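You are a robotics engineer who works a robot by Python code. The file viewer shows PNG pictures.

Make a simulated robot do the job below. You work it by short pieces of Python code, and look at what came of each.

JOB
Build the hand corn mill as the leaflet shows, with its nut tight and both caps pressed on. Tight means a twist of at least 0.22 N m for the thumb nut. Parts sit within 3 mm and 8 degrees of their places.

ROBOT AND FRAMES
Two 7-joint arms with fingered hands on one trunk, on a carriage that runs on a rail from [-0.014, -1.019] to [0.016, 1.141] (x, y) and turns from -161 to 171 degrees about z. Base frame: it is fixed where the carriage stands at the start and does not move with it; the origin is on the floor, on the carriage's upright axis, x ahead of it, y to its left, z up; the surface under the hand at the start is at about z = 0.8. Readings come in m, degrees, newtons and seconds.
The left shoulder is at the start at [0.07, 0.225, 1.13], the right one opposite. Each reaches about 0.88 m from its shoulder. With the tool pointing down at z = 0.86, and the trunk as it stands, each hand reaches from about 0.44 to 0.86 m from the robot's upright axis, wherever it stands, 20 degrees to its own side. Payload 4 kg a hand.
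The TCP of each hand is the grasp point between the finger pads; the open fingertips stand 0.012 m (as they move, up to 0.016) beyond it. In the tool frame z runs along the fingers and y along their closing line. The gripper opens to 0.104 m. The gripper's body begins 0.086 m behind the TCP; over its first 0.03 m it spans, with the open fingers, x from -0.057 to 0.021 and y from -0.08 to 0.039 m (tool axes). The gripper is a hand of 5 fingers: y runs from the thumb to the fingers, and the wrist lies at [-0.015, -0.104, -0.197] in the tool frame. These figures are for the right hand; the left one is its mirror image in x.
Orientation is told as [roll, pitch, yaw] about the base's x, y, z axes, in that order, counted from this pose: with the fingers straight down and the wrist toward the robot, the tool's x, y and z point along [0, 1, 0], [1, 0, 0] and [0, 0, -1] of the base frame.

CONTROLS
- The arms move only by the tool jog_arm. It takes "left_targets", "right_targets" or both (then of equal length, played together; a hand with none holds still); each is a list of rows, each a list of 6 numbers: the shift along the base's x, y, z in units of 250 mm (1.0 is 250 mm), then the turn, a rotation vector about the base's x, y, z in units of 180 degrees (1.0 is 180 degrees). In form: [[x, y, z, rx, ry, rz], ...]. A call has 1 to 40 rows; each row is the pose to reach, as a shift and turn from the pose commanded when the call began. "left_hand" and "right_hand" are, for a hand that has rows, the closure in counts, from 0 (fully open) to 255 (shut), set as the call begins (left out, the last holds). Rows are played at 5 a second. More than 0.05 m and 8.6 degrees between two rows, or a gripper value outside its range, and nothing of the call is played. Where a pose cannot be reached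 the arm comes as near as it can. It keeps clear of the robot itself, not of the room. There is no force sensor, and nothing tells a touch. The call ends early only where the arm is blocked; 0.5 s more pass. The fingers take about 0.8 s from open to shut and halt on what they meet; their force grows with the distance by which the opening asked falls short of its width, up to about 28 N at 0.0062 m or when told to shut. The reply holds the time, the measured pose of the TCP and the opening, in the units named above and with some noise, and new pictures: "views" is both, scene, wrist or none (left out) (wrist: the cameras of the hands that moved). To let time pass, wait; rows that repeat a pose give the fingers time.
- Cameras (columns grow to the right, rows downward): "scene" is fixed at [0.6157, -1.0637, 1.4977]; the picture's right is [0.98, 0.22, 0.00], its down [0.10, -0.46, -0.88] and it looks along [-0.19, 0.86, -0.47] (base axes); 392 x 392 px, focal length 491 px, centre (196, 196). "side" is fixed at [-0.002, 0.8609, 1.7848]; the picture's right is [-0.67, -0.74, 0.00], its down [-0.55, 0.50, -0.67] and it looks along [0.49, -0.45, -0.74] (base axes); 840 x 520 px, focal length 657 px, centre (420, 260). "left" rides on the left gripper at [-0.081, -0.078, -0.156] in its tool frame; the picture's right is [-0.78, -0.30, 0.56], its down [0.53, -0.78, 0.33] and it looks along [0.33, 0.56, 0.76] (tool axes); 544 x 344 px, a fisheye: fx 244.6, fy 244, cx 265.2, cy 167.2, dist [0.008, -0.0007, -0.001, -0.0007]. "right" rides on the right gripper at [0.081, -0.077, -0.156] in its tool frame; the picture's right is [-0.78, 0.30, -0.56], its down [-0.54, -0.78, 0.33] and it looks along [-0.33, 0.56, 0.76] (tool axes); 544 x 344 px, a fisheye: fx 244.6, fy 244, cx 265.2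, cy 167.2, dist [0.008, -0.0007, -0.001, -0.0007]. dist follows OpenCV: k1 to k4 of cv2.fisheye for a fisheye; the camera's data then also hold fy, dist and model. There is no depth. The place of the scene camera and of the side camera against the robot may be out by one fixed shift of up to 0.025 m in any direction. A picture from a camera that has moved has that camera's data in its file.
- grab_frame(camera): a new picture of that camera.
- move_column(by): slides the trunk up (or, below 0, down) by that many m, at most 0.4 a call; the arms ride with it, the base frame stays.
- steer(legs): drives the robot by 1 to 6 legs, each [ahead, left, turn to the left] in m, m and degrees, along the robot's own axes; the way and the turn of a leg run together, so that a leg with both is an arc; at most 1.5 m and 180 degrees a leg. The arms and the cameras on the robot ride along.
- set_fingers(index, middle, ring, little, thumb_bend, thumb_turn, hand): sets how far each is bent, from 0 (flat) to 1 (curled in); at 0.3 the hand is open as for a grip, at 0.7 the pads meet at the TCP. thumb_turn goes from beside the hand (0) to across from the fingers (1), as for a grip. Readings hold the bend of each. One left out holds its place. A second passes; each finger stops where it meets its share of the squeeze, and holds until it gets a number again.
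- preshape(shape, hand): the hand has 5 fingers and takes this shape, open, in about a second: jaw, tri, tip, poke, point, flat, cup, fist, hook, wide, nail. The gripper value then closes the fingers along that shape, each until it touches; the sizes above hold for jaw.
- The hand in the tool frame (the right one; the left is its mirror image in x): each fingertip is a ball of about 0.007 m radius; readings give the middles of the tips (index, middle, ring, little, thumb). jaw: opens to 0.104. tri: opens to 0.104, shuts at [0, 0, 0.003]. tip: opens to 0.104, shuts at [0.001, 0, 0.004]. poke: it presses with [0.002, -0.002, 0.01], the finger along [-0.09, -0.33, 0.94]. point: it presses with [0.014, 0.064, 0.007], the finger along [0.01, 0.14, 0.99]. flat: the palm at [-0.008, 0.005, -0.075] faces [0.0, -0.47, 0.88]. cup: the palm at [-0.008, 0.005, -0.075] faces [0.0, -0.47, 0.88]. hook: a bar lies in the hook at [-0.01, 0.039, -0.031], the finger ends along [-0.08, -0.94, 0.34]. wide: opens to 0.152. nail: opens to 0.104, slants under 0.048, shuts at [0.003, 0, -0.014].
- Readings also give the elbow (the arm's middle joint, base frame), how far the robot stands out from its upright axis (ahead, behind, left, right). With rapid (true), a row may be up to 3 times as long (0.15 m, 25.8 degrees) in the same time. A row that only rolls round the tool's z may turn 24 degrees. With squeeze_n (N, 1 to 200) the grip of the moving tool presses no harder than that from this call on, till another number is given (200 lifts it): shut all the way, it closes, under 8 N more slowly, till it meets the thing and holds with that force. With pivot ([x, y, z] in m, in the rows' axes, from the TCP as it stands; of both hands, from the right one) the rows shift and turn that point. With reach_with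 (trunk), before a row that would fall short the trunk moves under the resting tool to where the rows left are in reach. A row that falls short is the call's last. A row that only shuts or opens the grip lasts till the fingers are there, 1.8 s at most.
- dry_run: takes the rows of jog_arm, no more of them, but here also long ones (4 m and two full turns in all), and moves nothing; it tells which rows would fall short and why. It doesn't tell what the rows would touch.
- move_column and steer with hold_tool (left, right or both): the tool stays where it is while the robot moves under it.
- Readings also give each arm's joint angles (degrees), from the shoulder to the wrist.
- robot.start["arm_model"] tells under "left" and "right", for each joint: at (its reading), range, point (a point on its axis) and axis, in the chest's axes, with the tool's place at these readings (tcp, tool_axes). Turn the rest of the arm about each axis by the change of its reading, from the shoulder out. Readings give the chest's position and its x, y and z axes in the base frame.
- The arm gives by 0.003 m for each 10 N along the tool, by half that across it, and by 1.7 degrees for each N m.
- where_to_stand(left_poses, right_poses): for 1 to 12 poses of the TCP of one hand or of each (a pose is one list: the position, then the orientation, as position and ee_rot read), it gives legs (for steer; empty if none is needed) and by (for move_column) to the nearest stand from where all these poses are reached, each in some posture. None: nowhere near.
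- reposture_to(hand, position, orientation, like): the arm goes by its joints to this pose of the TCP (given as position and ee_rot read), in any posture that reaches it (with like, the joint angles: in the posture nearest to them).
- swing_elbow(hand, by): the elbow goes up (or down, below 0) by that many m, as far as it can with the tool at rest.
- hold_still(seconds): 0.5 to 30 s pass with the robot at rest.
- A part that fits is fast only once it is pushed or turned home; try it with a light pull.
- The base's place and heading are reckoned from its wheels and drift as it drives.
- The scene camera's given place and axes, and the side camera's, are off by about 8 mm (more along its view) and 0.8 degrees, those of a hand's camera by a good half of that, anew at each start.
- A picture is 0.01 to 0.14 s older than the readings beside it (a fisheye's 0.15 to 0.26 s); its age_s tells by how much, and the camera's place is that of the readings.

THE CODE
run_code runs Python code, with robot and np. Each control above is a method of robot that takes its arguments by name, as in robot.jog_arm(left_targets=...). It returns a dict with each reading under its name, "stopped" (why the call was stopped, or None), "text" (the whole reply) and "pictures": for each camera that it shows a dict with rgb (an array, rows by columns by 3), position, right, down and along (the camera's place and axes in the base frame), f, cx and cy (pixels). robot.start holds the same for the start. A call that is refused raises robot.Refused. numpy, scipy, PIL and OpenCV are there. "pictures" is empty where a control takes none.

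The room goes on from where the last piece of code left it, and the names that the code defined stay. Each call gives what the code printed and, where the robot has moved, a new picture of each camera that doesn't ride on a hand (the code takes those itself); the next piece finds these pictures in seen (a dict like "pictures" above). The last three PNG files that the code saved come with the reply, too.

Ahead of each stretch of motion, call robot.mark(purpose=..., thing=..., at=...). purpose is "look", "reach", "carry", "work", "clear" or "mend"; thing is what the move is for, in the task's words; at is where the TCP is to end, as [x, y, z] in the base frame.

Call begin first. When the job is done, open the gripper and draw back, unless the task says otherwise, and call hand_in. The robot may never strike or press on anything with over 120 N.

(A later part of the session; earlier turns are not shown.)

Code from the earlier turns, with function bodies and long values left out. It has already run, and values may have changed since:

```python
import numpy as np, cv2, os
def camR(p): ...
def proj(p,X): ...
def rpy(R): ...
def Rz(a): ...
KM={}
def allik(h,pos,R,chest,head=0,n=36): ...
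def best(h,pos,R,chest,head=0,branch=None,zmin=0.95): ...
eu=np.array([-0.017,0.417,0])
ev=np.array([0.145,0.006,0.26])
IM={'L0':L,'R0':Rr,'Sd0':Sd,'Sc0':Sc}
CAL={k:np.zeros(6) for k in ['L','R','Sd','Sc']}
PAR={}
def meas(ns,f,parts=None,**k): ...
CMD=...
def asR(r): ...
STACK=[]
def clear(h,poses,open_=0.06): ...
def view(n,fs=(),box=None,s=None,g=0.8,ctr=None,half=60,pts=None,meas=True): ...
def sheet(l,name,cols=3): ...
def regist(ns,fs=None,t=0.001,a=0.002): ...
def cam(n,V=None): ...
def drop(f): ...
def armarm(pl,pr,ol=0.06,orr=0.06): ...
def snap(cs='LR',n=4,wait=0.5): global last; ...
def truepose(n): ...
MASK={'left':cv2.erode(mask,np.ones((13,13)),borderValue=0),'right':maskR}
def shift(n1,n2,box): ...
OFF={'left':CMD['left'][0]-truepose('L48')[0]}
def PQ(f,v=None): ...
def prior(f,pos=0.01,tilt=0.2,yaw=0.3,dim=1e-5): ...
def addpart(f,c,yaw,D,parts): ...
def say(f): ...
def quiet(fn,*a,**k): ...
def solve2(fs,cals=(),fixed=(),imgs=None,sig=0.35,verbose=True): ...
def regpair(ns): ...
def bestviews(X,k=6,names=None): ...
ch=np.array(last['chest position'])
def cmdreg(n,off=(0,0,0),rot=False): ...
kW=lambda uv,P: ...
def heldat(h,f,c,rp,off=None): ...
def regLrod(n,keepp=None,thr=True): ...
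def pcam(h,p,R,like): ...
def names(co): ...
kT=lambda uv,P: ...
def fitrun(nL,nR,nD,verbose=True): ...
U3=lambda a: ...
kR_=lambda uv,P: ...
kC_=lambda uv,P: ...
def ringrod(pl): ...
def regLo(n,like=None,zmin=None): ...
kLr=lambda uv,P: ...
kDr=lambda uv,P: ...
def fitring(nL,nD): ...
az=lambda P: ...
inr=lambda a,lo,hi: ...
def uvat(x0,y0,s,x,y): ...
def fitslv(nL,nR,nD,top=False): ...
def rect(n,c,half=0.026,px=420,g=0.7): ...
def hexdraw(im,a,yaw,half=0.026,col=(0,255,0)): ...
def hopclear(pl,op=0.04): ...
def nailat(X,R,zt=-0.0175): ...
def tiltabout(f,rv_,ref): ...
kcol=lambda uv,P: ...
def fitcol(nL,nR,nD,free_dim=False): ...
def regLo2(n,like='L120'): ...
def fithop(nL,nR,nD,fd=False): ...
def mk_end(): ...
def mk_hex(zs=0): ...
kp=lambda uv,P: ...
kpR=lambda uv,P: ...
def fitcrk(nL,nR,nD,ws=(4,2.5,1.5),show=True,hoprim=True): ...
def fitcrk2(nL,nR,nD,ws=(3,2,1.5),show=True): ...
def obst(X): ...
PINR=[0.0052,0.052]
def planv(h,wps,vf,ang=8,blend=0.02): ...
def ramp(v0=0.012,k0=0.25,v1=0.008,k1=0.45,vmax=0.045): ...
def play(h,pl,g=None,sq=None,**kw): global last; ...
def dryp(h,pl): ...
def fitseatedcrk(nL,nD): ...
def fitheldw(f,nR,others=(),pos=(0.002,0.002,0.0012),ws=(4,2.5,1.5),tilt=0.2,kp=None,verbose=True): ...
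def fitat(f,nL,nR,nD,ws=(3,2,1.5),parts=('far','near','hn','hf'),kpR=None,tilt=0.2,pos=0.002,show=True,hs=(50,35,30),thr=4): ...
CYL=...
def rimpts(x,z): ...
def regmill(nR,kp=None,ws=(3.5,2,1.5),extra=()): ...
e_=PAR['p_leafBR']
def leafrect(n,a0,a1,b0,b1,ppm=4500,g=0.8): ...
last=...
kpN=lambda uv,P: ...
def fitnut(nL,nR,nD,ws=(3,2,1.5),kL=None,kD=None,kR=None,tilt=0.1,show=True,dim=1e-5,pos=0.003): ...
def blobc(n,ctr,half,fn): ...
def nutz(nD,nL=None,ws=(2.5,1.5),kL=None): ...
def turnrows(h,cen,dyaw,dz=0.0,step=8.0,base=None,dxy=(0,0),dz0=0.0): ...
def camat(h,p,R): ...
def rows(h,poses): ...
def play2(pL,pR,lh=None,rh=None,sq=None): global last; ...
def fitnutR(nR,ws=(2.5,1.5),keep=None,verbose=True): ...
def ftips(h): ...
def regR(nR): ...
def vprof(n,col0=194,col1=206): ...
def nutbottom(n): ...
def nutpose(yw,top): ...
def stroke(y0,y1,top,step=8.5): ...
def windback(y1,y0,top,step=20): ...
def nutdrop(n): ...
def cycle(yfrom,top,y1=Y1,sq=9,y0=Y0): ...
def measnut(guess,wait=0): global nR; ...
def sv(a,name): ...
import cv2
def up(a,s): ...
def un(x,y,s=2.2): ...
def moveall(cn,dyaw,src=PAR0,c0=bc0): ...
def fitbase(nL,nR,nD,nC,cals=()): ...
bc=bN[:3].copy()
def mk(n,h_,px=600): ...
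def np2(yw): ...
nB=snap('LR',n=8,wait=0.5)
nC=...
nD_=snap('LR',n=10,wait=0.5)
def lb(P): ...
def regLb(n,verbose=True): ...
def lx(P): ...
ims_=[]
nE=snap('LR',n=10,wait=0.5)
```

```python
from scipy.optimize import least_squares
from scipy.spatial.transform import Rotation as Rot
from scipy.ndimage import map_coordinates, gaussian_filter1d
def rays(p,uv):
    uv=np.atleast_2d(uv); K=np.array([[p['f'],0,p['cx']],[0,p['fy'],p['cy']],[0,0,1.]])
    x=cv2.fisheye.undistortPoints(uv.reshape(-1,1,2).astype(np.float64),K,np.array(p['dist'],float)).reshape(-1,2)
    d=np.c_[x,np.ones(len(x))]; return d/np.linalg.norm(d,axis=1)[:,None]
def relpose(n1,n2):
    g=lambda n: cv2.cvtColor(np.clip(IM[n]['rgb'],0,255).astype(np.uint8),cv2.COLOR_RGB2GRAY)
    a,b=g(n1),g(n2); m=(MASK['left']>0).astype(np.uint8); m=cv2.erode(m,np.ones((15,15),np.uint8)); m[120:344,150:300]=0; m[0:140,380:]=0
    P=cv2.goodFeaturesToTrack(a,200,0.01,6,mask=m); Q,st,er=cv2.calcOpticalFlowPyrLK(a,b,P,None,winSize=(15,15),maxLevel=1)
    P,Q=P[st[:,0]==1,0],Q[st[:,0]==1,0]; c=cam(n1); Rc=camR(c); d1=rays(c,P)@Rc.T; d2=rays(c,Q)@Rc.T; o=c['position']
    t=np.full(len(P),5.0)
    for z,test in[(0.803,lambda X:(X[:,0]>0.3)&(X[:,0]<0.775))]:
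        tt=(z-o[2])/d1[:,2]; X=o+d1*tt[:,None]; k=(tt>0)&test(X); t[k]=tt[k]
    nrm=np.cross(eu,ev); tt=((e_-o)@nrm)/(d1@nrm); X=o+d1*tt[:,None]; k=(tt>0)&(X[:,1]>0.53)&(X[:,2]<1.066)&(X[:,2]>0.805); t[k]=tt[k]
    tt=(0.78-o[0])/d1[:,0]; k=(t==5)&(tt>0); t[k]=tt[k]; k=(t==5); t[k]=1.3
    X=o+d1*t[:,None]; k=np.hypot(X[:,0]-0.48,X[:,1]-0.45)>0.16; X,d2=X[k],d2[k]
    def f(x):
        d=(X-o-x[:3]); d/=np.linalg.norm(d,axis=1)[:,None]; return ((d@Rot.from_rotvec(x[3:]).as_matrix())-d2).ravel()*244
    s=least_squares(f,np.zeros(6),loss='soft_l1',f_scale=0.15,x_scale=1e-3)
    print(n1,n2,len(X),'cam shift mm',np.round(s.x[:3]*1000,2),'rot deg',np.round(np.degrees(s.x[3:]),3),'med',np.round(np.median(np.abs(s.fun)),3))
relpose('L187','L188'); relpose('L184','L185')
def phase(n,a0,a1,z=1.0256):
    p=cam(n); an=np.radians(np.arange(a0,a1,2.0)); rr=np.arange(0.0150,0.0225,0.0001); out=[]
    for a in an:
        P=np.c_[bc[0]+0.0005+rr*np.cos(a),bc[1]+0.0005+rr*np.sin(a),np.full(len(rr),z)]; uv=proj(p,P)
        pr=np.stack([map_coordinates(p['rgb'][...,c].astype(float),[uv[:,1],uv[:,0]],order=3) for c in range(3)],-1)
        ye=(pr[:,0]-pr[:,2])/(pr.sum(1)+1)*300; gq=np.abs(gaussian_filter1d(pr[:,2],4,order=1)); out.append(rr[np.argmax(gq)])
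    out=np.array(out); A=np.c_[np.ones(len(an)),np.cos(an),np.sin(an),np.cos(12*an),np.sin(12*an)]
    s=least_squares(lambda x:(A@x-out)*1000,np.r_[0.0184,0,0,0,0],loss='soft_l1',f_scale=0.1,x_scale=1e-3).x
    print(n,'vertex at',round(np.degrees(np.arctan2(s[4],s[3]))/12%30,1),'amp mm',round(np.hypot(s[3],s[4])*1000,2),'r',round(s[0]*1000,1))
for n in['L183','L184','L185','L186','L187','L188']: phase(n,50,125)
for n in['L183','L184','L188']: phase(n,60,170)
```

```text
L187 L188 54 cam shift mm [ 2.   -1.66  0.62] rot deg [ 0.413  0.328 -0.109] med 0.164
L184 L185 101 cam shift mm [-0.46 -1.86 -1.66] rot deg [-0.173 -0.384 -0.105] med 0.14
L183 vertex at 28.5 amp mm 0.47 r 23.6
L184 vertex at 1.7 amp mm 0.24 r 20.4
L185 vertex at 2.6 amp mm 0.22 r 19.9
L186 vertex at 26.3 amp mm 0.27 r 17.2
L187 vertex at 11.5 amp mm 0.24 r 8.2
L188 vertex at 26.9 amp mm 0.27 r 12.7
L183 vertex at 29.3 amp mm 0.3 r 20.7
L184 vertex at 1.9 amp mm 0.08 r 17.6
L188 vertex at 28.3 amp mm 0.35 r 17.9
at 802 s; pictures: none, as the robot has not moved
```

```python
from scipy.ndimage import gaussian_filter
def depthmap(c):
    Hh,Ww=344,544; U_,V_=np.meshgrid(np.arange(Ww),np.arange(Hh)); uv=np.c_[U_.ravel(),V_.ravel()].astype(float)
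    ok=np.hypot(uv[:,0]-265,uv[:,1]-167)<262; uv=uv[ok]; d=rays(c,uv)@camR(c).T; o=c['position']; t=np.full(len(uv),np.inf); lab=np.zeros(len(uv),int)
    def pl_(n,p0,test,l):
        tt=((p0-o)@n)/(d@n); X=o+d*tt[:,None]; k=(tt>0)&test(X)&(tt<t); t[k]=tt[k]; lab[k]=l
    pl_(np.array([0,0,1.]),np.array([0,0,0.]),lambda X:X[:,0]<0.775,1)
    pl_(np.array([0,0,1.]),np.array([0,0,0.805]),lambda X:(X[:,0]>0.325)&(X[:,0]<0.775)&(X[:,1]>-0.4),2)
    pl_(np.array([1.,0,0]),np.array([0.775,0,0.]),lambda X:(X[:,2]<0.985),3)
    pl_(np.array([1.,0,0]),np.array([0.73,0,0.]),lambda X:(X[:,2]<0.985)&(X[:,2]>0.945),4)
    pl_(np.array([0,0,1.]),np.array([0,0,0.985]),lambda X:(X[:,0]>0.73)&(X[:,0]<0.87),5)
    pl_(np.array([1.,0,0]),np.array([0.87,0,0.]),lambda X:(X[:,2]>0.985),6)
    nrm=np.cross(eu,ev); pl_(nrm/np.linalg.norm(nrm),e_,lambda X:(X[:,1]>0.53)&(X[:,2]<1.066)&(X[:,2]>0.805),7)
    k=np.isfinite(t); return uv[k],o+d[k]*t[k][:,None],lab[k]
def dense_rel(n1,n2,excl,show=False):
    c=cam(n1); uv,X,lab=depthmap(c)
    hp=lambda n:(lambda g:gaussian_filter(g,0.8)-gaussian_filter(g,3.0))(np.log(np.array(IM[n]['rgb'],float).mean(2)+20))
    a,b=hp(n1),hp(n2); m=np.ones((344,544),np.uint8)
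    for poly in excl: cv2.fillPoly(m,[np.array(poly,np.int32)],0)
    m[:5]=0;m[-5:]=0
    gy,gx=np.gradient(a); ui,vi=uv[:,0].astype(int),uv[:,1].astype(int); k=(m[vi,ui]>0)&(np.hypot(gx,gy)[vi,ui]>0.006)&(np.hypot(ui-265,vi-167)<252)
    uv,X,lab,ui,vi=uv[k],X[k],lab[k],ui[k],vi[k]; a0=a[vi,ui]
    def f(x):
        c2=dict(c); R_=Rot.from_rotvec(x[3:]).as_matrix()@camR(c); c2.update(position=c['position']+x[:3],right=R_[:,0],down=R_[:,1],along=R_[:,2]); q=proj(c2,X)
        return (map_coordinates(b,[q[:,1],q[:,0]],order=1,mode='nearest')-a0)*100
    s=least_squares(f,np.zeros(6),loss='soft_l1',f_scale=0.7,x_scale=1e-3,diff_step=None,jac=lambda x:np.stack([(f(x+np.eye(6)[i]*2e-4)-f(x-np.eye(6)[i]*2e-4))/4e-4 for i in range(6)],1))
    tcp=IM[n1]['cmd'][0]; dt=s.x[:3]+np.cross(s.x[3:],tcp-c['position'])
    print(n1,n2,len(X),np.bincount(lab),'tcp shift mm',np.round(dt*1000,2),'rot deg',np.round(np.degrees(s.x[3:]),3),'res',np.round(np.median(np.abs(f(np.zeros(6)))),2),'->',np.round(np.median(np.abs(s.fun)),2))
    if show:
        im=np.clip(IM[n1]['rgb'],0,255).astype(np.uint8).copy(); col=np.array([[0,0,0],[255,0,0],[0,255,0],[0,0,255],[255,255,0],[0,255,255],[255,0,255],[255,128,0]]); im[vi,ui]=col[lab]; sv(np.vstack([up(im,2),up(np.clip(IM[n2]['rgb'],0,255),2)]),'a.png')
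excl=[[(0,185),(150,110),(205,100),(240,105),(245,40),(325,40),(325,150),(420,150),(440,230),(420,344),(0,344)],[(375,0),(544,0),(544,150),(375,150)]]
dense_rel('L187','L188',excl,True)
```

```text
L187 L188 22265 [   0 1568 6730 1049  953 2030 8659 1276] tcp shift mm [ 0.84  1.24 -0.86] rot deg [ 0.023 -0.022 -0.551] res 1.1 -> 0.45
at 802 s; pictures: a.png
```

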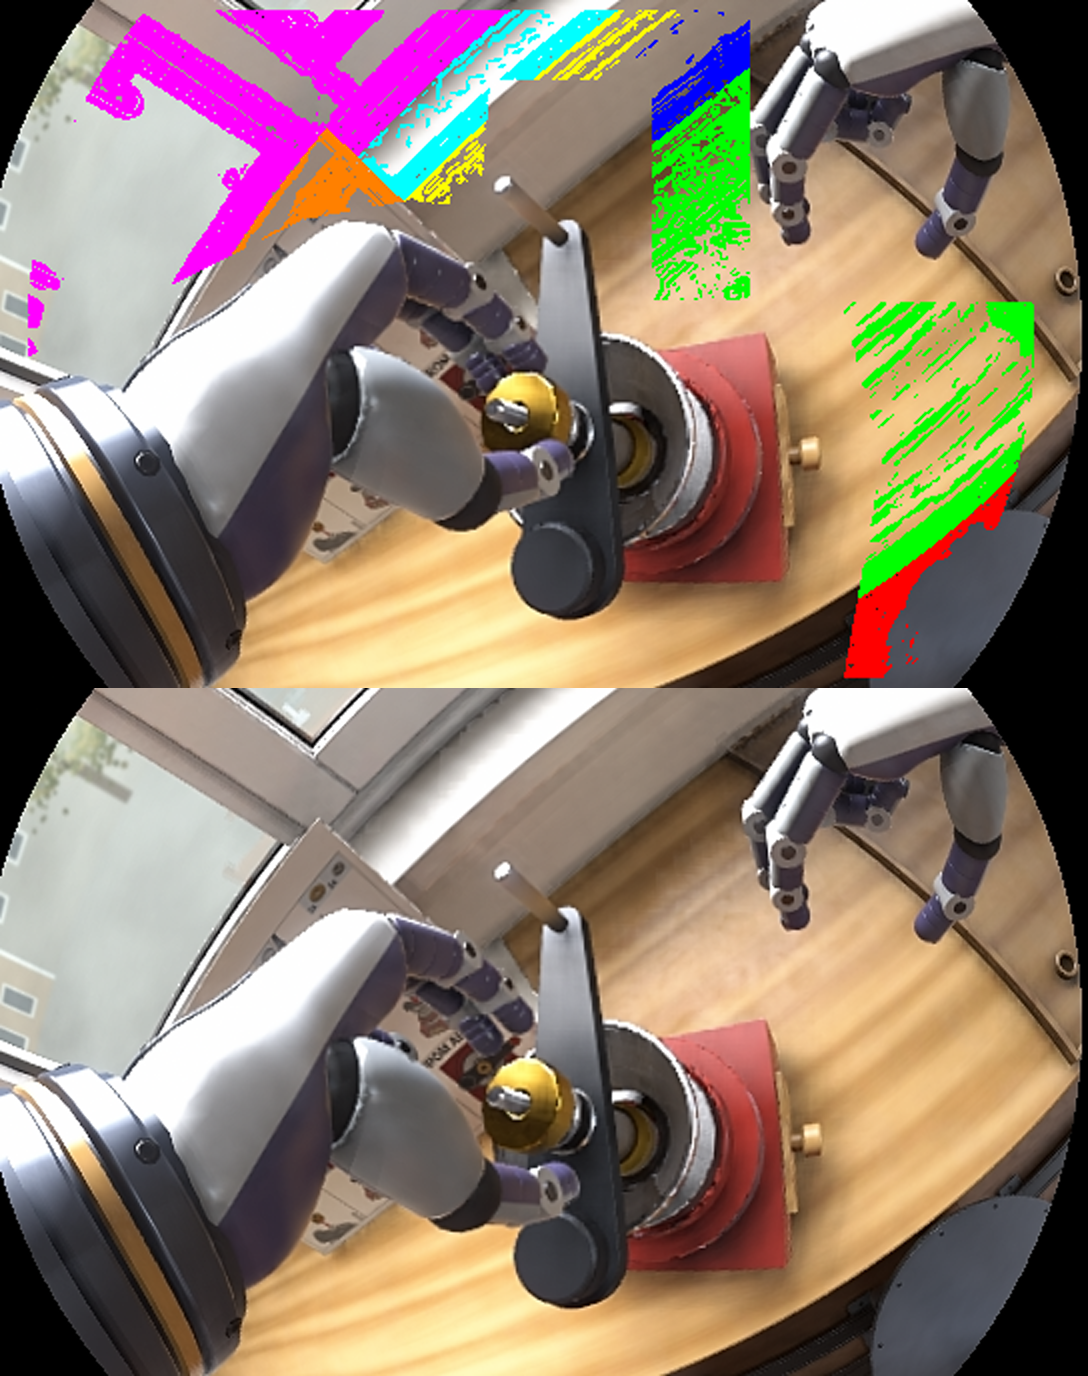

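```python
print(KM['left']['rg'].T, PINR, STACK, ch)
for X in ([0.4295,-0.101,0.818],[0.453,-0.314,0.818],[0.382,-0.049,0.84],[0.348,-0.257,0.817]):
    print(bestviews(np.array(X),k=8))
```

```text
[[ -66.  -23. -147.    2. -164. -115. -172.]
 [ 170.  147.  147.  144.  164.  115.  172.]] [0.0052, 0.052] [(0.071, 0.892), (0.0565, 0.9731), (0.015, 1.0113)] [0.004  0.2823 1.2421]
[(np.float64(0.68), 'R159'), (np.float64(0.68), 'R160'), (np.float64(0.68), 'R161'), (np.float64(0.77), 'R162'), (np.float64(0.83), 'R158'), (np.float64(1.01), 'L23'), (np.float64(1.01), 'R152'), (np.float64(1.01), 'R153')]
[(np.float64(1.08), 'R159'), (np.float64(1.08), 'R160'), (np.float64(1.08), 'R161'), (np.float64(1.14), 'R162'), (np.float64(1.18), 'R158'), (np.float64(1.81), 'L21'), (np.float64(1.83), 'R133'), (np.float64(1.83), 'R134')]
[(np.float64(0.81), 'L23'), (np.float64(0.83), 'L22'), (np.float64(0.84), 'R152'), (np.float64(0.84), 'R153'), (np.float64(0.9), 'R151'), (np.float64(0.92), 'R154'), (np.float64(1.0), 'L21'), (np.float64(1.06), 'L24')]
[(np.float64(1.66), 'R152'), (np.float64(1.66), 'R153'), (np.float64(1.68), 'L24'), (np.float64(1.7), 'R151'), (np.float64(1.71), 'R154'), (np.float64(1.83), 'R133'), (np.float64(1.83), 'R134'), (np.float64(1.85), 'R135')]
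at 802 s; pictures: none, as the robot has not moved
```

```python
Xb=np.array([0.4295,-0.101,0.818]); Xr=np.array([0.453,-0.314,0.818]); Xg_=np.array([0.382,-0.049,0.835])
def mk2(n,X,h_,px=450): return view(n,[],ctr=X,half=h_,s=max(1,int(px/2/h_)),g=0.55)
sheet([mk2('R159',Xb,22),mk2('R158',Xb,22),mk2('L23',Xb,15),mk2('R152',Xb,15),mk2('R159',Xr,15),mk2('R158',Xr,15),mk2('L21',Xr,12),mk2('Sc183',Xr,9),mk2('L23',Xg_,37),mk2('R152',Xg_,37),mk2('Sd183',Xg_,20),mk2('Sc183',Xg_,15)],'a.png',4)
print(np.linalg.norm(eu),np.linalg.norm(ev),e_)
Xl=e_+0.28*eu/np.linalg.norm(eu)+0.05*ev/np.linalg.norm(ev); print(Xl,bestviews(Xl,k=10))
sv(leafrect('Sd183',0.0,0.42,0.0,0.11,ppm=4400),'b.png')
```

```text
0.4173463789228319 0.29775997044599534 [0.6182 0.5285 0.8051]
[0.6311 0.8093 0.8487] [(np.float64(1.56), 'L12'), (np.float64(1.56), 'L15'), (np.float64(1.56), 'L16'), (np.float64(1.56), 'L17'), (np.float64(1.56), 'L18'), (np.float64(1.56), 'L19'), (np.float64(1.61), 'L54'), (np.float64(1.61), 'L60'), (np.float64(1.61), 'L61'), (np.float64(1.61), 'L62')]
at 802 s; pictures: a.png, b.png
```

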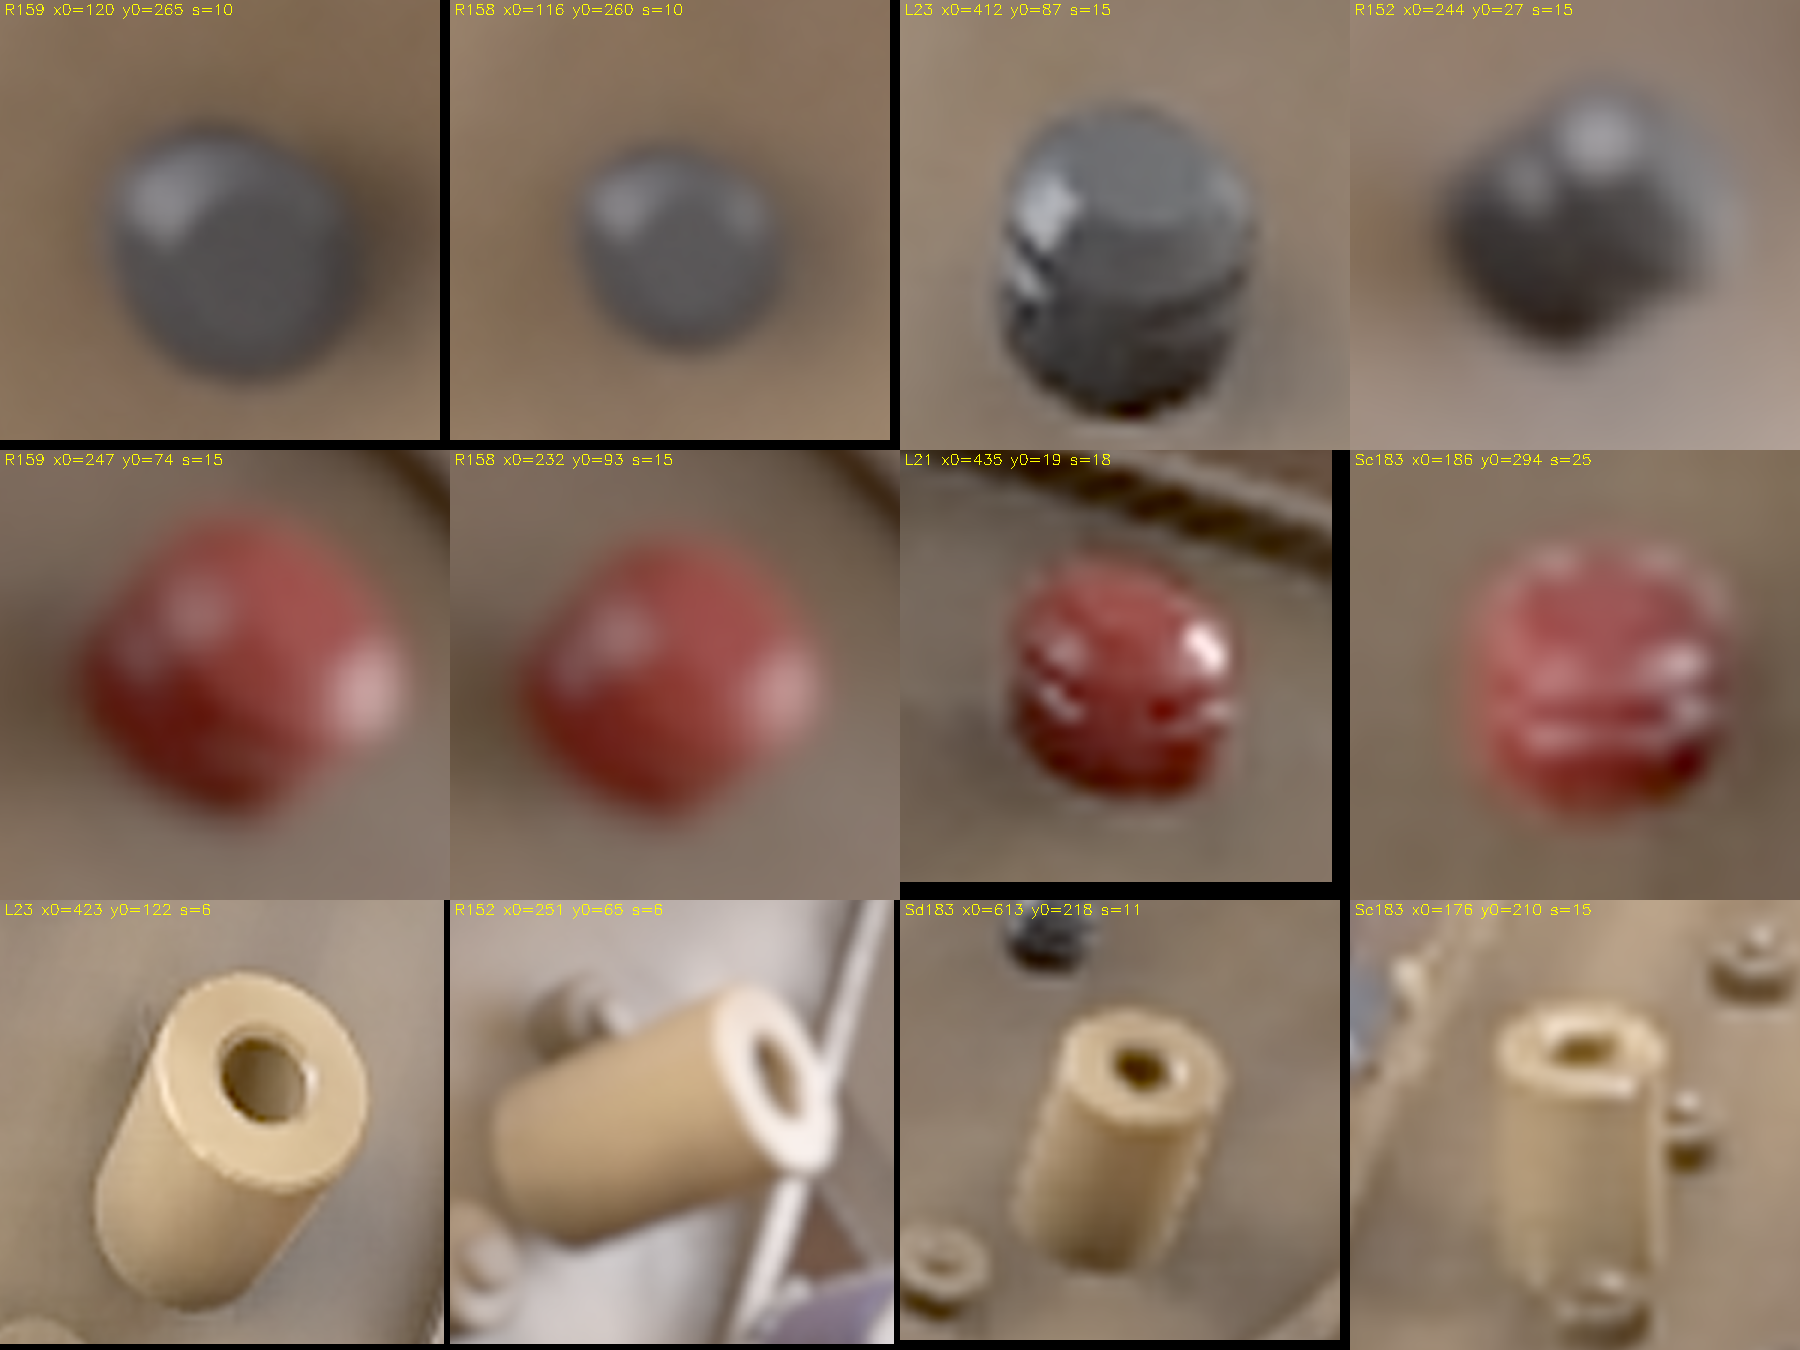

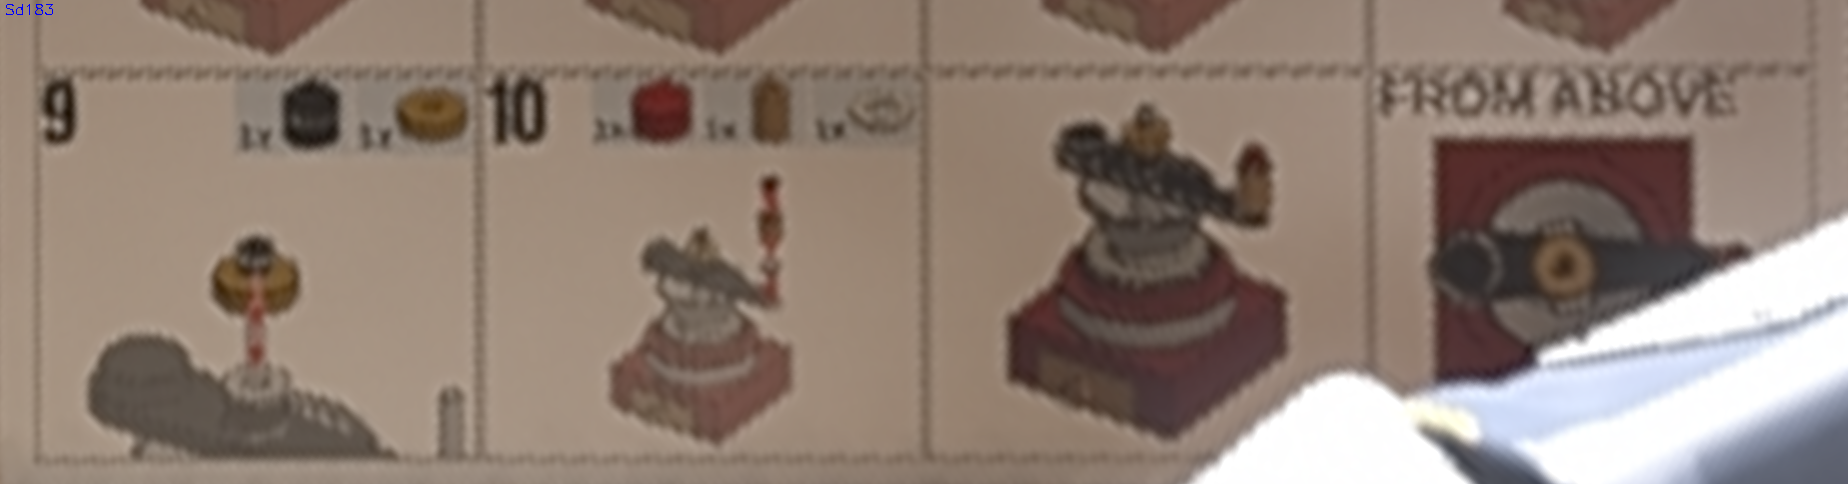

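```python
STACK=[(0.071,0.892),(0.0565,0.9731),(0.015,1.0113),(0.019,1.0266)]
def camat(h,p,R):
    n={'left':'L188','right':'R183'}[h]; c=cam(n); p0,R0_=truepose(n); T=R@R0_.T; c2=dict(c); Rc=T@camR(c)
    c2.update(position=p+T@(c['position']-p0),right=Rc[:,0],down=Rc[:,1],along=Rc[:,2]); return c2
tipN=np.r_[bc[:2],1.043]; c_,Q_=PQ('crk'); pinT=c_+Q_@[0.1064,0,0.0516]; pinB=c_+Q_@[0.1064,0,0]; print(pinT,pinB)
def solq(h,p,R,qref):
    o=[s for s in allik(h,p,R,ch) if s[2][2]>0.95]
    if not o: return None
    o=[s for s in o if np.sign(s[1][4])==np.sign(qref[4]) and np.abs(s[1]-qref).max()<110]
    return max(o,key=lambda s:s[0]) if o else None
qL=np.array(last['left_joint angles'])
Xs=np.array([tipN+[0,0,0.03],tipN-[0,0,0.03],pinT+[0,0,0.05],pinB-[0,0,0.005]])
res=[]
for yw in (-10,-25,-40,-55):
  for ro in (0,-15,-30,-45):
    for pi_ in (-20,0,20):
      R=asR([ro,pi_,yw])
      for x in (0.42,0.46,0.50,0.54,0.58):
        for y in (0.60,0.64,0.68):
          for z in (0.94,0.98,1.02,1.06):
            p=np.array([x,y,z]); c=camat('left',p,R); uv=proj(c,Xs)
            if not(np.all(uv[:,1]>12)&np.all(uv[:,1]<332)&np.all(np.hypot(uv[:,0]-265,uv[:,1]-167)<235)): continue
            if not all(MASK['left'][int(v),int(u)] for u,v in uv): continue
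            d=c['position']-tipN; el=np.degrees(np.arctan2(d[2],np.hypot(d[0],d[1])))
            if el>38: continue
            cl_=clear('left',[(p,R)],0.035)
            if any(v[0]<0.025 for v in cl_.values()): continue
            s=solq('left',p,R,qL)
            if s is None or s[0]<6: continue
            res.append((round(np.linalg.norm(d),3),round(np.linalg.norm(c['position']-pinT),3),round(el),round(np.degrees(np.arctan2(d[1],d[0]))),(x,y,z),(ro,pi_,yw),int(s[0]),np.round(s[1]).tolist(),np.round(uv).tolist()))
res.sort(key=lambda r:r[0]+r[1]+r[2]*0.002)
print(len(res))
for r_ in res[:25]: print(r_)
```

```text
[0.5741 0.4459 1.0427] [0.5742 0.4445 0.9912]
62
(np.float64(0.16), np.float64(0.25), 36, 136, (0.54, 0.6, 1.02), (0, -20, -25), 11, [49.0, 84.0, -60.0, 118.0, -115.0, 27.0, -160.0], [[378.0, 56.0], [410.0, 128.0], [312.0, 12.0], [366.0, 95.0]])
(np.float64(0.196), np.float64(0.28), 7, 109, (0.54, 0.6, 0.94), (-45, -20, -10), 13, [89.0, 74.0, -129.0, 91.0, -150.0, -32.0, -91.0], [[451.0, 55.0], [431.0, 131.0], [385.0, 20.0], [369.0, 113.0]])
(np.float64(0.196), np.float64(0.266), 20, 98, (0.58, 0.6, 0.98), (-45, -20, -10), 10, [98.0, 70.0, -133.0, 87.0, -153.0, -32.0, -82.0], [[485.0, 130.0], [453.0, 201.0], [411.0, 65.0], [387.0, 159.0]])
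(np.float64(0.21), np.float64(0.247), 36, 74, (0.54, 0.6, 0.98), (-45, 20, -10), 12, [30.0, 49.0, -12.0, 84.0, -92.0, 86.0, -160.0], [[466.0, 199.0], [409.0, 214.0], [451.0, 65.0], [379.0, 121.0]])
(np.float64(0.212), np.float64(0.304), 7, 120, (0.5, 0.6, 0.94), (-45, -20, -10), 10, [96.0, 79.0, -137.0, 98.0, -149.0, -31.0, -95.0], [[405.0, 42.0], [391.0, 112.0], [356.0, 17.0], [345.0, 102.0]])
(np.float64(0.222), np.float64(0.243), 33, 62, (0.58, 0.6, 0.98), (-45, 20, -10), 9, [39.0, 46.0, -19.0, 74.0, -92.0, 85.0, -163.0], [[481.0, 248.0], [424.0, 254.0], [476.0, 108.0], [396.0, 154.0]])
(np.float64(0.204), np.float64(0.257), 37, 87, (0.5, 0.6, 0.98), (-45, 20, -10), 14, [21.0, 57.0, -12.0, 93.0, -85.0, 79.0, -157.0], [[445.0, 148.0], [392.0, 173.0], [424.0, 28.0], [362.0, 91.0]])
(np.float64(0.188), np.float64(0.279), 35, 142, (0.5, 0.6, 1.02), (-15, -20, -10), 19, [16.0, 93.0, -35.0, 124.0, -128.0, 17.0, -129.0], [[378.0, 87.0], [389.0, 152.0], [341.0, 30.0], [366.0, 114.0]])
(np.float64(0.211), np.float64(0.301), 31, 132, (0.5, 0.64, 1.02), (-15, -20, -10), 24, [11.0, 100.0, -34.0, 120.0, -108.0, 8.0, -147.0], [[414.0, 65.0], [420.0, 129.0], [369.0, 18.0], [389.0, 99.0]])
(np.float64(0.242), np.float64(0.282), 30, 77, (0.54, 0.64, 0.98), (-45, 20, -10), 6, [33.0, 56.0, -19.0, 79.0, -83.0, 82.0, -165.0], [[483.0, 180.0], [431.0, 197.0], [465.0, 65.0], [399.0, 115.0]])
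(np.float64(0.217), np.float64(0.315), 26, 153, (0.46, 0.6, 1.02), (0, -20, -25), 12, [56.0, 98.0, -74.0, 131.0, -127.0, 20.0, -148.0], [[302.0, 58.0], [338.0, 109.0], [273.0, 26.0], [322.0, 89.0]])
(np.float64(0.216), np.float64(0.311), 30, 150, (0.46, 0.6, 1.02), (-15, -20, -10), 13, [118.0, 102.0, -132.0, 131.0, -120.0, 25.0, -145.0], [[344.0, 75.0], [360.0, 133.0], [321.0, 29.0], [347.0, 104.0]])
(np.float64(0.237), np.float64(0.291), 31, 88, (0.5, 0.64, 0.98), (-45, 20, -10), 7, [24.0, 65.0, -19.0, 88.0, -76.0, 75.0, -164.0], [[464.0, 136.0], [416.0, 160.0], [442.0, 32.0], [383.0, 87.0]])
(np.float64(0.247), np.float64(0.335), 6, 115, (0.5, 0.64, 0.94), (-45, -20, -10), 6, [90.0, 81.0, -130.0, 92.0, -158.0, -37.0, -87.0], [[426.0, 48.0], [412.0, 109.0], [376.0, 22.0], [364.0, 100.0]])
(np.float64(0.236), np.float64(0.331), 27, 140, (0.46, 0.64, 1.02), (-15, -20, -10), 18, [43.0, 103.0, -66.0, 126.0, -108.0, 8.0, -150.0], [[379.0, 56.0], [390.0, 113.0], [347.0, 18.0], [369.0, 91.0]])
(np.float64(0.23), np.float64(0.321), 36, 151, (0.46, 0.64, 1.06), (0, -20, -10), 8, [133.0, 107.0, -133.0, 135.0, -126.0, 45.0, -148.0], [[384.0, 67.0], [407.0, 118.0], [352.0, 17.0], [389.0, 85.0]])
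(np.float64(0.248), np.float64(0.344), 17, 131, (0.46, 0.64, 0.98), (-30, -20, -10), 10, [10.0, 100.0, -46.0, 113.0, -154.0, -17.0, -98.0], [[382.0, 45.0], [382.0, 104.0], [348.0, 18.0], [354.0, 93.0]])
(np.float64(0.272), np.float64(0.348), 5, 104, (0.54, 0.68, 0.94), (-45, -20, -10), 6, [96.0, 73.0, -141.0, 78.0, -150.0, -47.0, -87.0], [[475.0, 65.0], [460.0, 122.0], [418.0, 33.0], [403.0, 109.0]])
(np.float64(0.249), np.float64(0.351), 16, 147, (0.42, 0.6, 0.98), (-15, -20, -25), 10, [13.0, 104.0, -48.0, 125.0, -153.0, -9.0, -114.0], [[274.0, 36.0], [297.0, 88.0], [253.0, 16.0], [286.0, 82.0]])
(np.float64(0.237), np.float64(0.329), 34, 153, (0.46, 0.6, 1.06), (0, -20, -25), 11, [50.0, 100.0, -60.0, 133.0, -114.0, 23.0, -155.0], [[327.0, 93.0], [356.0, 137.0], [293.0, 51.0], [337.0, 110.0]])
(np.float64(0.25), np.float64(0.351), 17, 144, (0.42, 0.6, 0.98), (-30, -20, -10), 19, [21.0, 103.0, -60.0, 124.0, -130.0, -13.0, -124.0], [[322.0, 46.0], [327.0, 103.0], [305.0, 21.0], [315.0, 93.0]])
(np.float64(0.261), np.float64(0.362), 6, 135, (0.42, 0.6, 0.94), (-45, -20, -10), 13, [7.0, 93.0, -51.0, 110.0, -151.0, -31.0, -101.0], [[335.0, 29.0], [329.0, 86.0], [312.0, 14.0], [306.0, 86.0]])
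(np.float64(0.265), np.float64(0.301), 38, 77, (0.54, 0.64, 1.02), (-45, 20, -10), 10, [34.0, 52.0, -10.0, 80.0, -89.0, 91.0, -161.0], [[447.0, 192.0], [404.0, 205.0], [438.0, 86.0], [380.0, 129.0]])
(np.float64(0.25), np.float64(0.349), 22, 157, (0.42, 0.6, 1.02), (0, -20, -25), 6, [107.0, 107.0, -121.0, 137.0, -117.0, 28.0, -164.0], [[279.0, 60.0], [313.0, 104.0], [260.0, 31.0], [306.0, 87.0]])
(np.float64(0.247), np.float64(0.345), 26, 155, (0.42, 0.6, 1.02), (-15, -20, -10), 7, [127.0, 115.0, -136.0, 136.0, -113.0, 34.0, -158.0], [[319.0, 67.0], [336.0, 118.0], [305.0, 29.0], [331.0, 96.0]])
at 802 s; pictures: none, as the robot has not moved
```

```python
for nm,X in(('rod',tipN),('pin',pinT)):
    print(nm,[(yw,int(best('right',X+[0,0,0.0],asR([4,0,yw]),ch,branch=-1)[0])) for yw in range(-20,91,10)])
print('bcap',[(yw,int(best('right',np.r_[Xb[:2],0.802],asR([0,0,yw]),ch,branch=-1)[0])) for yw in range(-110,41,10)])
print('rcap',[(yw,int(best('right',np.r_[Xr[:2],0.802],asR([0,0,yw]),ch,branch=-1)[0])) for yw in range(-110,41,10)])
print('grip',[(yw,int(best('right',np.r_[Xg_[:2],0.835],asR([0,0,yw]),ch,branch=-1)[0])) for yw in range(-110,41,10)])
def solq2(h,p,R):
    o=[s for s in allik(h,p,R,ch) if s[2][2]>1.05 and s[1][4]<0 and s[1][5]>12 and s[1][6]<-40]
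    return max(o,key=lambda s:s[0]) if o else None
Rposes=[(X+[0,0,dz],asR([4,0,yw])) for X in(tipN,pinT) for dz in(-0.03,0.04) for yw in(20,45)]
res=[]
for yw in (5,-10,-20,-30):
  for ro in (10,0,-10,-20,-30,-40):
    for pi_ in (-35,-25,-15,0):
      R=asR([ro,pi_,yw])
      for x in (0.46,0.50,0.54,0.57):
        for y in (0.58,0.61,0.64):
          for z in (0.96,0.99,1.02,1.05):
            p=np.array([x,y,z]); c=camat('left',p,R); uv=proj(c,Xs)
            if not(np.all(uv[:,1]>10)&np.all(uv[:,1]<332)&np.all(np.hypot(uv[:,0]-265,uv[:,1]-167)<235)): continue
            if not all(MASK['left'][int(v),int(u)] for u,v in uv): continue
            d=c['position']-tipN; el=np.degrees(np.arctan2(d[2],np.hypot(d[0],d[1])))
            if el>30: continue
            cl_=clear('left',[(p,R)],0.035)
            if any(v[0]<0.025 for v in cl_.values()): continue
            aa=armarm([(p,R)]*len(Rposes),Rposes,0.035,0.025)[0]
            if aa<0.03: continue
            s=solq2('left',p,R)
            if s is None or s[0]<6: continue
            res.append((round(float(np.linalg.norm(d)),3),round(float(np.linalg.norm(c['position']-pinT)),3),round(el),round(np.degrees(np.arctan2(d[1],d[0]))),(x,y,z),(ro,pi_,yw),float(aa),int(s[0]),np.round(s[1]).astype(int).tolist(),np.round(uv).astype(int).tolist()))
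res.sort(key=lambda r:r[0]+r[1]+r[2]*0.003)
print(len(res))
for r_ in res[:20]: print(r_)
```

```text
rod [(-20, 5), (-10, 8), (0, 11), (10, 14), (20, 17), (30, 20), (40, 22), (50, 23), (60, 24), (70, 9), (80, 13), (90, 18)]
pin [(-20, 12), (-10, 15), (0, 18), (10, 21), (20, 24), (30, 26), (40, 27), (50, 21), (60, 10), (70, 17), (80, 22), (90, 22)]
bcap [(-110, 22), (-100, 24), (-90, 26), (-80, 24), (-70, 21), (-60, 20), (-50, 26), (-40, 3), (-30, 2), (-20, 5), (-10, 8), (0, 16), (10, 20), (20, 21), (30, 28), (40, 39)]
rcap [(-110, 36), (-100, 37), (-90, 32), (-80, 30), (-70, 22), (-60, 21), (-50, 23), (-40, 25), (-30, 27), (-20, 34), (-10, 32), (0, 33), (10, 41), (20, 59), (30, 62), (40, 55)]
grip [(-110, 20), (-100, 19), (-90, 17), (-80, 17), (-70, 17), (-60, 14), (-50, 13), (-40, 12), (-30, -3), (-20, -5), (-10, 2), (0, 9), (10, 15), (20, 18), (30, 21), (40, 24)]
134
(0.12, 0.218, 21, 134, (0.57, 0.58, 0.99), (-30, -35, 5), 0.045, 9, [-1, 62, -13, 114, -154, 14, -121], [[441, 76], [440, 200], [393, 42], [407, 162]])
(0.122, 0.223, 20, 143, (0.57, 0.58, 1.02), (10, -35, -30), 0.037, 10, [15, 74, -29, 119, -153, 19, -142], [[347, 36], [420, 129], [303, 26], [383, 112]])
(0.135, 0.239, 11, 150, (0.54, 0.58, 0.99), (0, -35, -20), 0.038, 15, [-7, 65, -7, 122, -148, 22, -149], [[314, 23], [376, 114], [297, 13], [363, 102]])
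(0.133, 0.236, 16, 150, (0.54, 0.58, 0.99), (-10, -35, -10), 0.043, 10, [-8, 64, -7, 122, -153, 22, -136], [[348, 36], [392, 138], [327, 16], [377, 117]])
(0.141, 0.243, 17, 143, (0.54, 0.58, 0.99), (-30, -35, 5), 0.043, 7, [-12, 62, -4, 119, -156, 14, -120], [[400, 74], [408, 178], [375, 45], [390, 152]])
(0.146, 0.248, 17, 150, (0.54, 0.58, 1.02), (10, -35, -30), 0.035, 10, [-6, 66, -4, 124, -141, 24, -162], [[319, 54], [385, 128], [292, 38], [366, 113]])
(0.14, 0.236, 24, 132, (0.57, 0.61, 1.02), (0, -35, -20), 0.039, 23, [5, 74, -16, 116, -140, 18, -147], [[418, 32], [460, 130], [355, 14], [413, 110]])
(0.14, 0.234, 28, 131, (0.57, 0.61, 1.02), (-10, -35, -10), 0.032, 20, [-1, 66, -6, 116, -134, 23, -152], [[450, 66], [471, 168], [385, 28], [426, 134]])
(0.144, 0.231, 28, 118, (0.57, 0.58, 0.99), (-40, -25, 5), 0.053, 11, [2, 62, -12, 108, -102, 19, -161], [[472, 138], [438, 232], [413, 68], [397, 177]])
(0.16, 0.26, 15, 134, (0.54, 0.61, 0.99), (-30, -35, 5), 0.059, 25, [-16, 61, 3, 116, -130, 12, -146], [[439, 68], [443, 164], [400, 42], [412, 145]])
(0.162, 0.264, 15, 141, (0.54, 0.61, 1.02), (10, -35, -30), 0.052, 12, [-13, 74, 0, 121, -138, 16, -160], [[348, 24], [407, 96], [311, 20], [380, 94]])
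(0.168, 0.271, 12, 157, (0.5, 0.58, 0.99), (-10, -35, -10), 0.035, 16, [-21, 54, 9, 128, -141, 27, -156], [[319, 47], [357, 126], [312, 26], [357, 112]])
(0.16, 0.259, 20, 140, (0.54, 0.61, 1.02), (0, -35, -20), 0.039, 22, [-13, 74, 0, 121, -142, 18, -147], [[381, 42], [424, 124], [339, 23], [394, 109]])
(0.154, 0.244, 28, 125, (0.57, 0.61, 1.02), (-30, -35, 5), 0.041, 29, [-6, 64, -3, 114, -130, 16, -143], [[481, 131], [468, 226], [425, 74], [430, 181]])
(0.159, 0.253, 25, 129, (0.54, 0.58, 0.99), (-40, -25, 5), 0.045, 11, [-8, 62, -3, 113, -103, 19, -160], [[431, 117], [409, 204], [391, 63], [380, 163]])
(0.159, 0.257, 24, 140, (0.54, 0.61, 1.02), (-10, -35, -10), 0.03, 19, [-13, 65, 5, 121, -134, 24, -152], [[410, 67], [436, 154], [367, 33], [407, 128]])
(0.17, 0.257, 21, 115, (0.54, 0.61, 0.96), (-40, -15, 5), 0.079, 6, [-3, 69, -11, 107, -88, 21, -166], [[489, 100], [453, 180], [433, 35], [408, 134]])
(0.16, 0.253, 26, 129, (0.54, 0.61, 0.99), (-30, -25, 5), 0.043, 28, [-11, 71, -4, 116, -130, 17, -133], [[459, 94], [445, 183], [412, 39], [412, 142]])
(0.175, 0.278, 14, 156, (0.5, 0.61, 1.02), (10, -35, -20), 0.051, 11, [-22, 55, 14, 132, -149, 34, -160], [[329, 40], [385, 104], [313, 19], [379, 89]])
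(0.184, 0.288, 8, 148, (0.5, 0.61, 0.99), (0, -35, -20), 0.056, 14, [-31, 69, 12, 125, -149, 15, -145], [[323, 19], [369, 87], [305, 12], [361, 87]])
at 802 s; pictures: none, as the robot has not moved
```

```python
LO2=(np.array([0.54,0.61,0.99]),asR([-30,-25,5]))
pL0=CMD['left'][0]
WL=[(pL0+[0.006,0.045,0.008],[-4,-4,-5]),LO2]
plL=planv('left',WL,ramp(0.008,0.25,0.01,0.4,0.03),ang=6,blend=0.02)
print(len(plL),clear('left',plL,0.036))
print(robot.dry_run(left_targets=rows('left',plL))['text'][:900])
for s in sorted([s for s in allik('left',*LO2,ch) if s[1][4]<0 and s[2][2]>1.0],key=lambda s:s[1][0]): print(int(s[0]),np.round(s[1]).astype(int),np.round(s[2],2))
print(CYL)
```

```text
10 {'rod': (0.023, 0, 14), 'stack1': (0.03, 6, 23), 'stack2': (0.017, 0, 23), 'stack3': (0.009, 0, 14), 'crank': (0.027, 0, 23), 'cw': (0.015, 0, 23)}
every row is in reach
left fingertips at the last pose, as now bent (base frame): [[0.573, 0.602, 1.006], [0.575, 0.618, 0.998], [0.515, 0.657, 1.019], [0.514, 0.669, 1.018], [0.51, 0.605, 0.972]]
11 [-55  98  23 116 -42 -15 157] [0.13 0.84 1.26]
0 [ -50  146  -17  116  -59  -59 -148] [0.3  0.7  1.41]
8 [ -47  138  -13  116  -61  -52 -154] [0.27 0.74 1.4 ]
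12 [ -45  130   -9  116  -62  -44 -159] [0.24 0.77 1.38]
-3 [-44 106   7 116 -55 -21 176] [0.15 0.83 1.3 ]
6 [ -43  122   -5  116  -62  -36 -166] [0.21 0.8  1.36]
-1 [ -42  114    0  116  -60  -29 -173] [0.18 0.82 1.33]
25 [ -11   63    2  116 -122   25 -147] [0.06 0.81 1.09]
28 [ -11   71   -4  116 -130   17 -133] [0.07 0.83 1.13]
15 [ -10   55    7  116 -119   32 -156] [0.06 0.79 1.05]
9 [  -8   47   11  116 -118   40 -163] [0.06 0.76 1.01]
12 [  -5   80  -15  116 -151   12 -106] [0.09 0.84 1.17]
28 [ 39  86 -65 116 -11 -10 120] [0.11 0.85 1.22]
1 [  47  -22   73  116 -162  108  128] [0.31 0.4  1.03]
1 [  82  -21  110  116  -14 -109  -89] [0.39 0.4  1.19]
5 [  90  -18  118  116  -22 -106  -97] [0.4  0.42 1.23]
9 [  98  -13  126  116  -29 -103 -105] [0.41 0.44 1.27]
14 [ 104   -8  133  116  -35  -98 -113] [0.41 0.47 1.31]
8 [ 110   -2  139  116  -40  -93 -120] [0.4  0.51 1.34]
2 [ 115    4  145  116  -45  -87 -126] [0.39 0.54 1.37]
{'far': ('far', '0,0,0,r', 12, 75), 'near': ('near', '0,0,-h,r', 12, 75), 'hn': ('near', '0,0,0,ri', 6, 70), 'hf': ('far', '0,0,0,ri', 6, 70), 'top': ('circ', '0,0,0,r', 20), 'cc': ('pt', '0,0,0')}
at 802 s; pictures: scene, side
```

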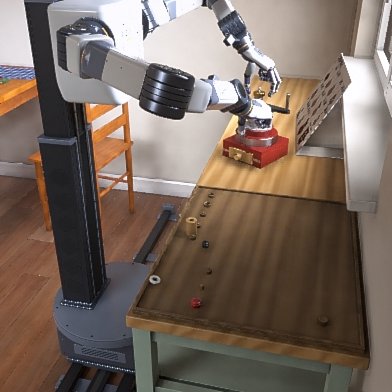

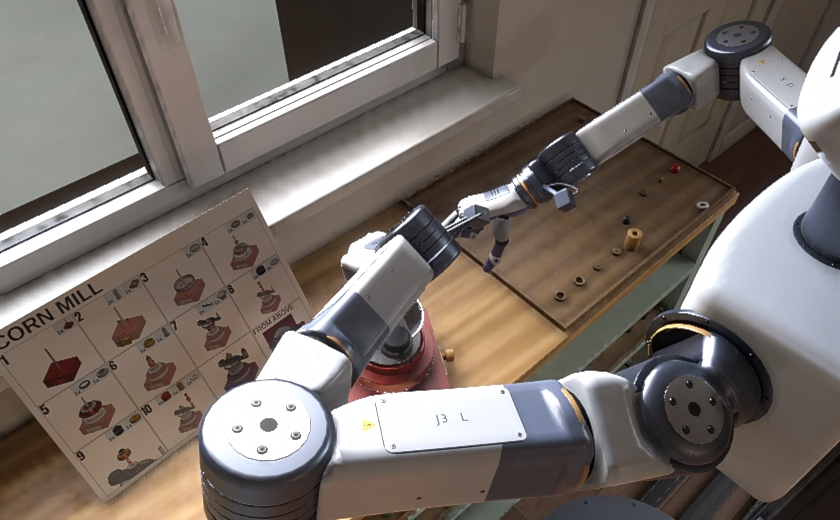

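```python
CAPP={'far':('far','0,0,-0.0012,r-0.0010',10,70),'near':('near','0,0,-h+0.0003,r-0.0003',10,70),'sil':('sil','0,0,-0.003,-h+0.001,r',4),'cc':('pt','0,0,0'),'bc':('pt','0,0,-h')}
addpart('bk',[0.4295,-0.101,0.8262],0,{'r':0.0082,'h':0.0148},CAPP)
addpart('rd',[0.453,-0.314,0.8262],0,{'r':0.0098,'h':0.0148},CAPP)
print([ (n,n in CAL) for n in ['R158','R159','R160','R161','R152','L23','L22','L21']])
for f,ns_ in(('bk',['R158','R159','L23','L22','R152','Sd183','Sc183']),('rd',['R158','R159','L21','Sd183','Sc183'])):
    prior(f,0.004,1e-5,1e-5,0.002)
    for w in(3,2,1.5):
        drop(f); meas(ns_,f,['far','near','sil'],w=w,thr=3); solve2([f],verbose=(w==1.5))
    say(f)
def mk3(n,f,h_,px=450): return view(n,[f],ctr=PQ(f)[0]-[0,0,0.007],half=h_,s=max(1,int(px/2/h_)),g=0.55)
sheet([mk3('R159','bk',22),mk3('R158','bk',22),mk3('L23','bk',15),mk3('R152','bk',15),mk3('Sd183','bk',9),mk3('Sc183','bk',9),mk3('R159','rd',15),mk3('R158','rd',15),mk3('L21','rd',12),mk3('Sd183','rd',9),mk3('Sc183','rd',9)],'a.png',4)
```

```text
[('R158', True), ('R159', True), ('R160', True), ('R161', True), ('R152', True), ('L23', True), ('L22', True), ('L21', True)]
bk [ 428.9 -100.1  824.9   -0.    -0.    -0. ] +- [0.1 0.1 0.2 0.  0.  0. ]
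{('R158', 'bk'): (16, 0.22), ('R159', 'bk'): (15, 0.19), ('L23', 'bk'): (27, 0.44), ('L22', 'bk'): (28, 0.34), ('R152', 'bk'): (14, 0.94), ('Sd183', 'bk'): (24, 0.11), ('Sc183', 'bk'): (28, 0.1)}
bk c [ 0.4289 -0.1001  0.8249] from rod mm [ -50.7 -592.1] axis deg [-0.  0.] yaw -0.0 {'r': np.float64(7.9), 'h': np.float64(13.3)}
rd [ 454.1 -314.1  825.4   -0.    -0.    -0. ] +- [0.1 0.2 0.2 0.  0.  0. ]
{('R158', 'rd'): (27, 0.18), ('R159', 'rd'): (13, 0.35), ('L21', 'rd'): (28, 0.36), ('Sd183', 'rd'): (27, 0.14), ('Sc183', 'rd'): (28, 0.41)}
rd c [ 0.4541 -0.3141  0.8254] from rod mm [ -25.5 -806. ] axis deg [-0.  0.] yaw -0.0 {'r': np.float64(9.5), 'h': np.float64(15.1)}
at 802 s; pictures: a.png
```

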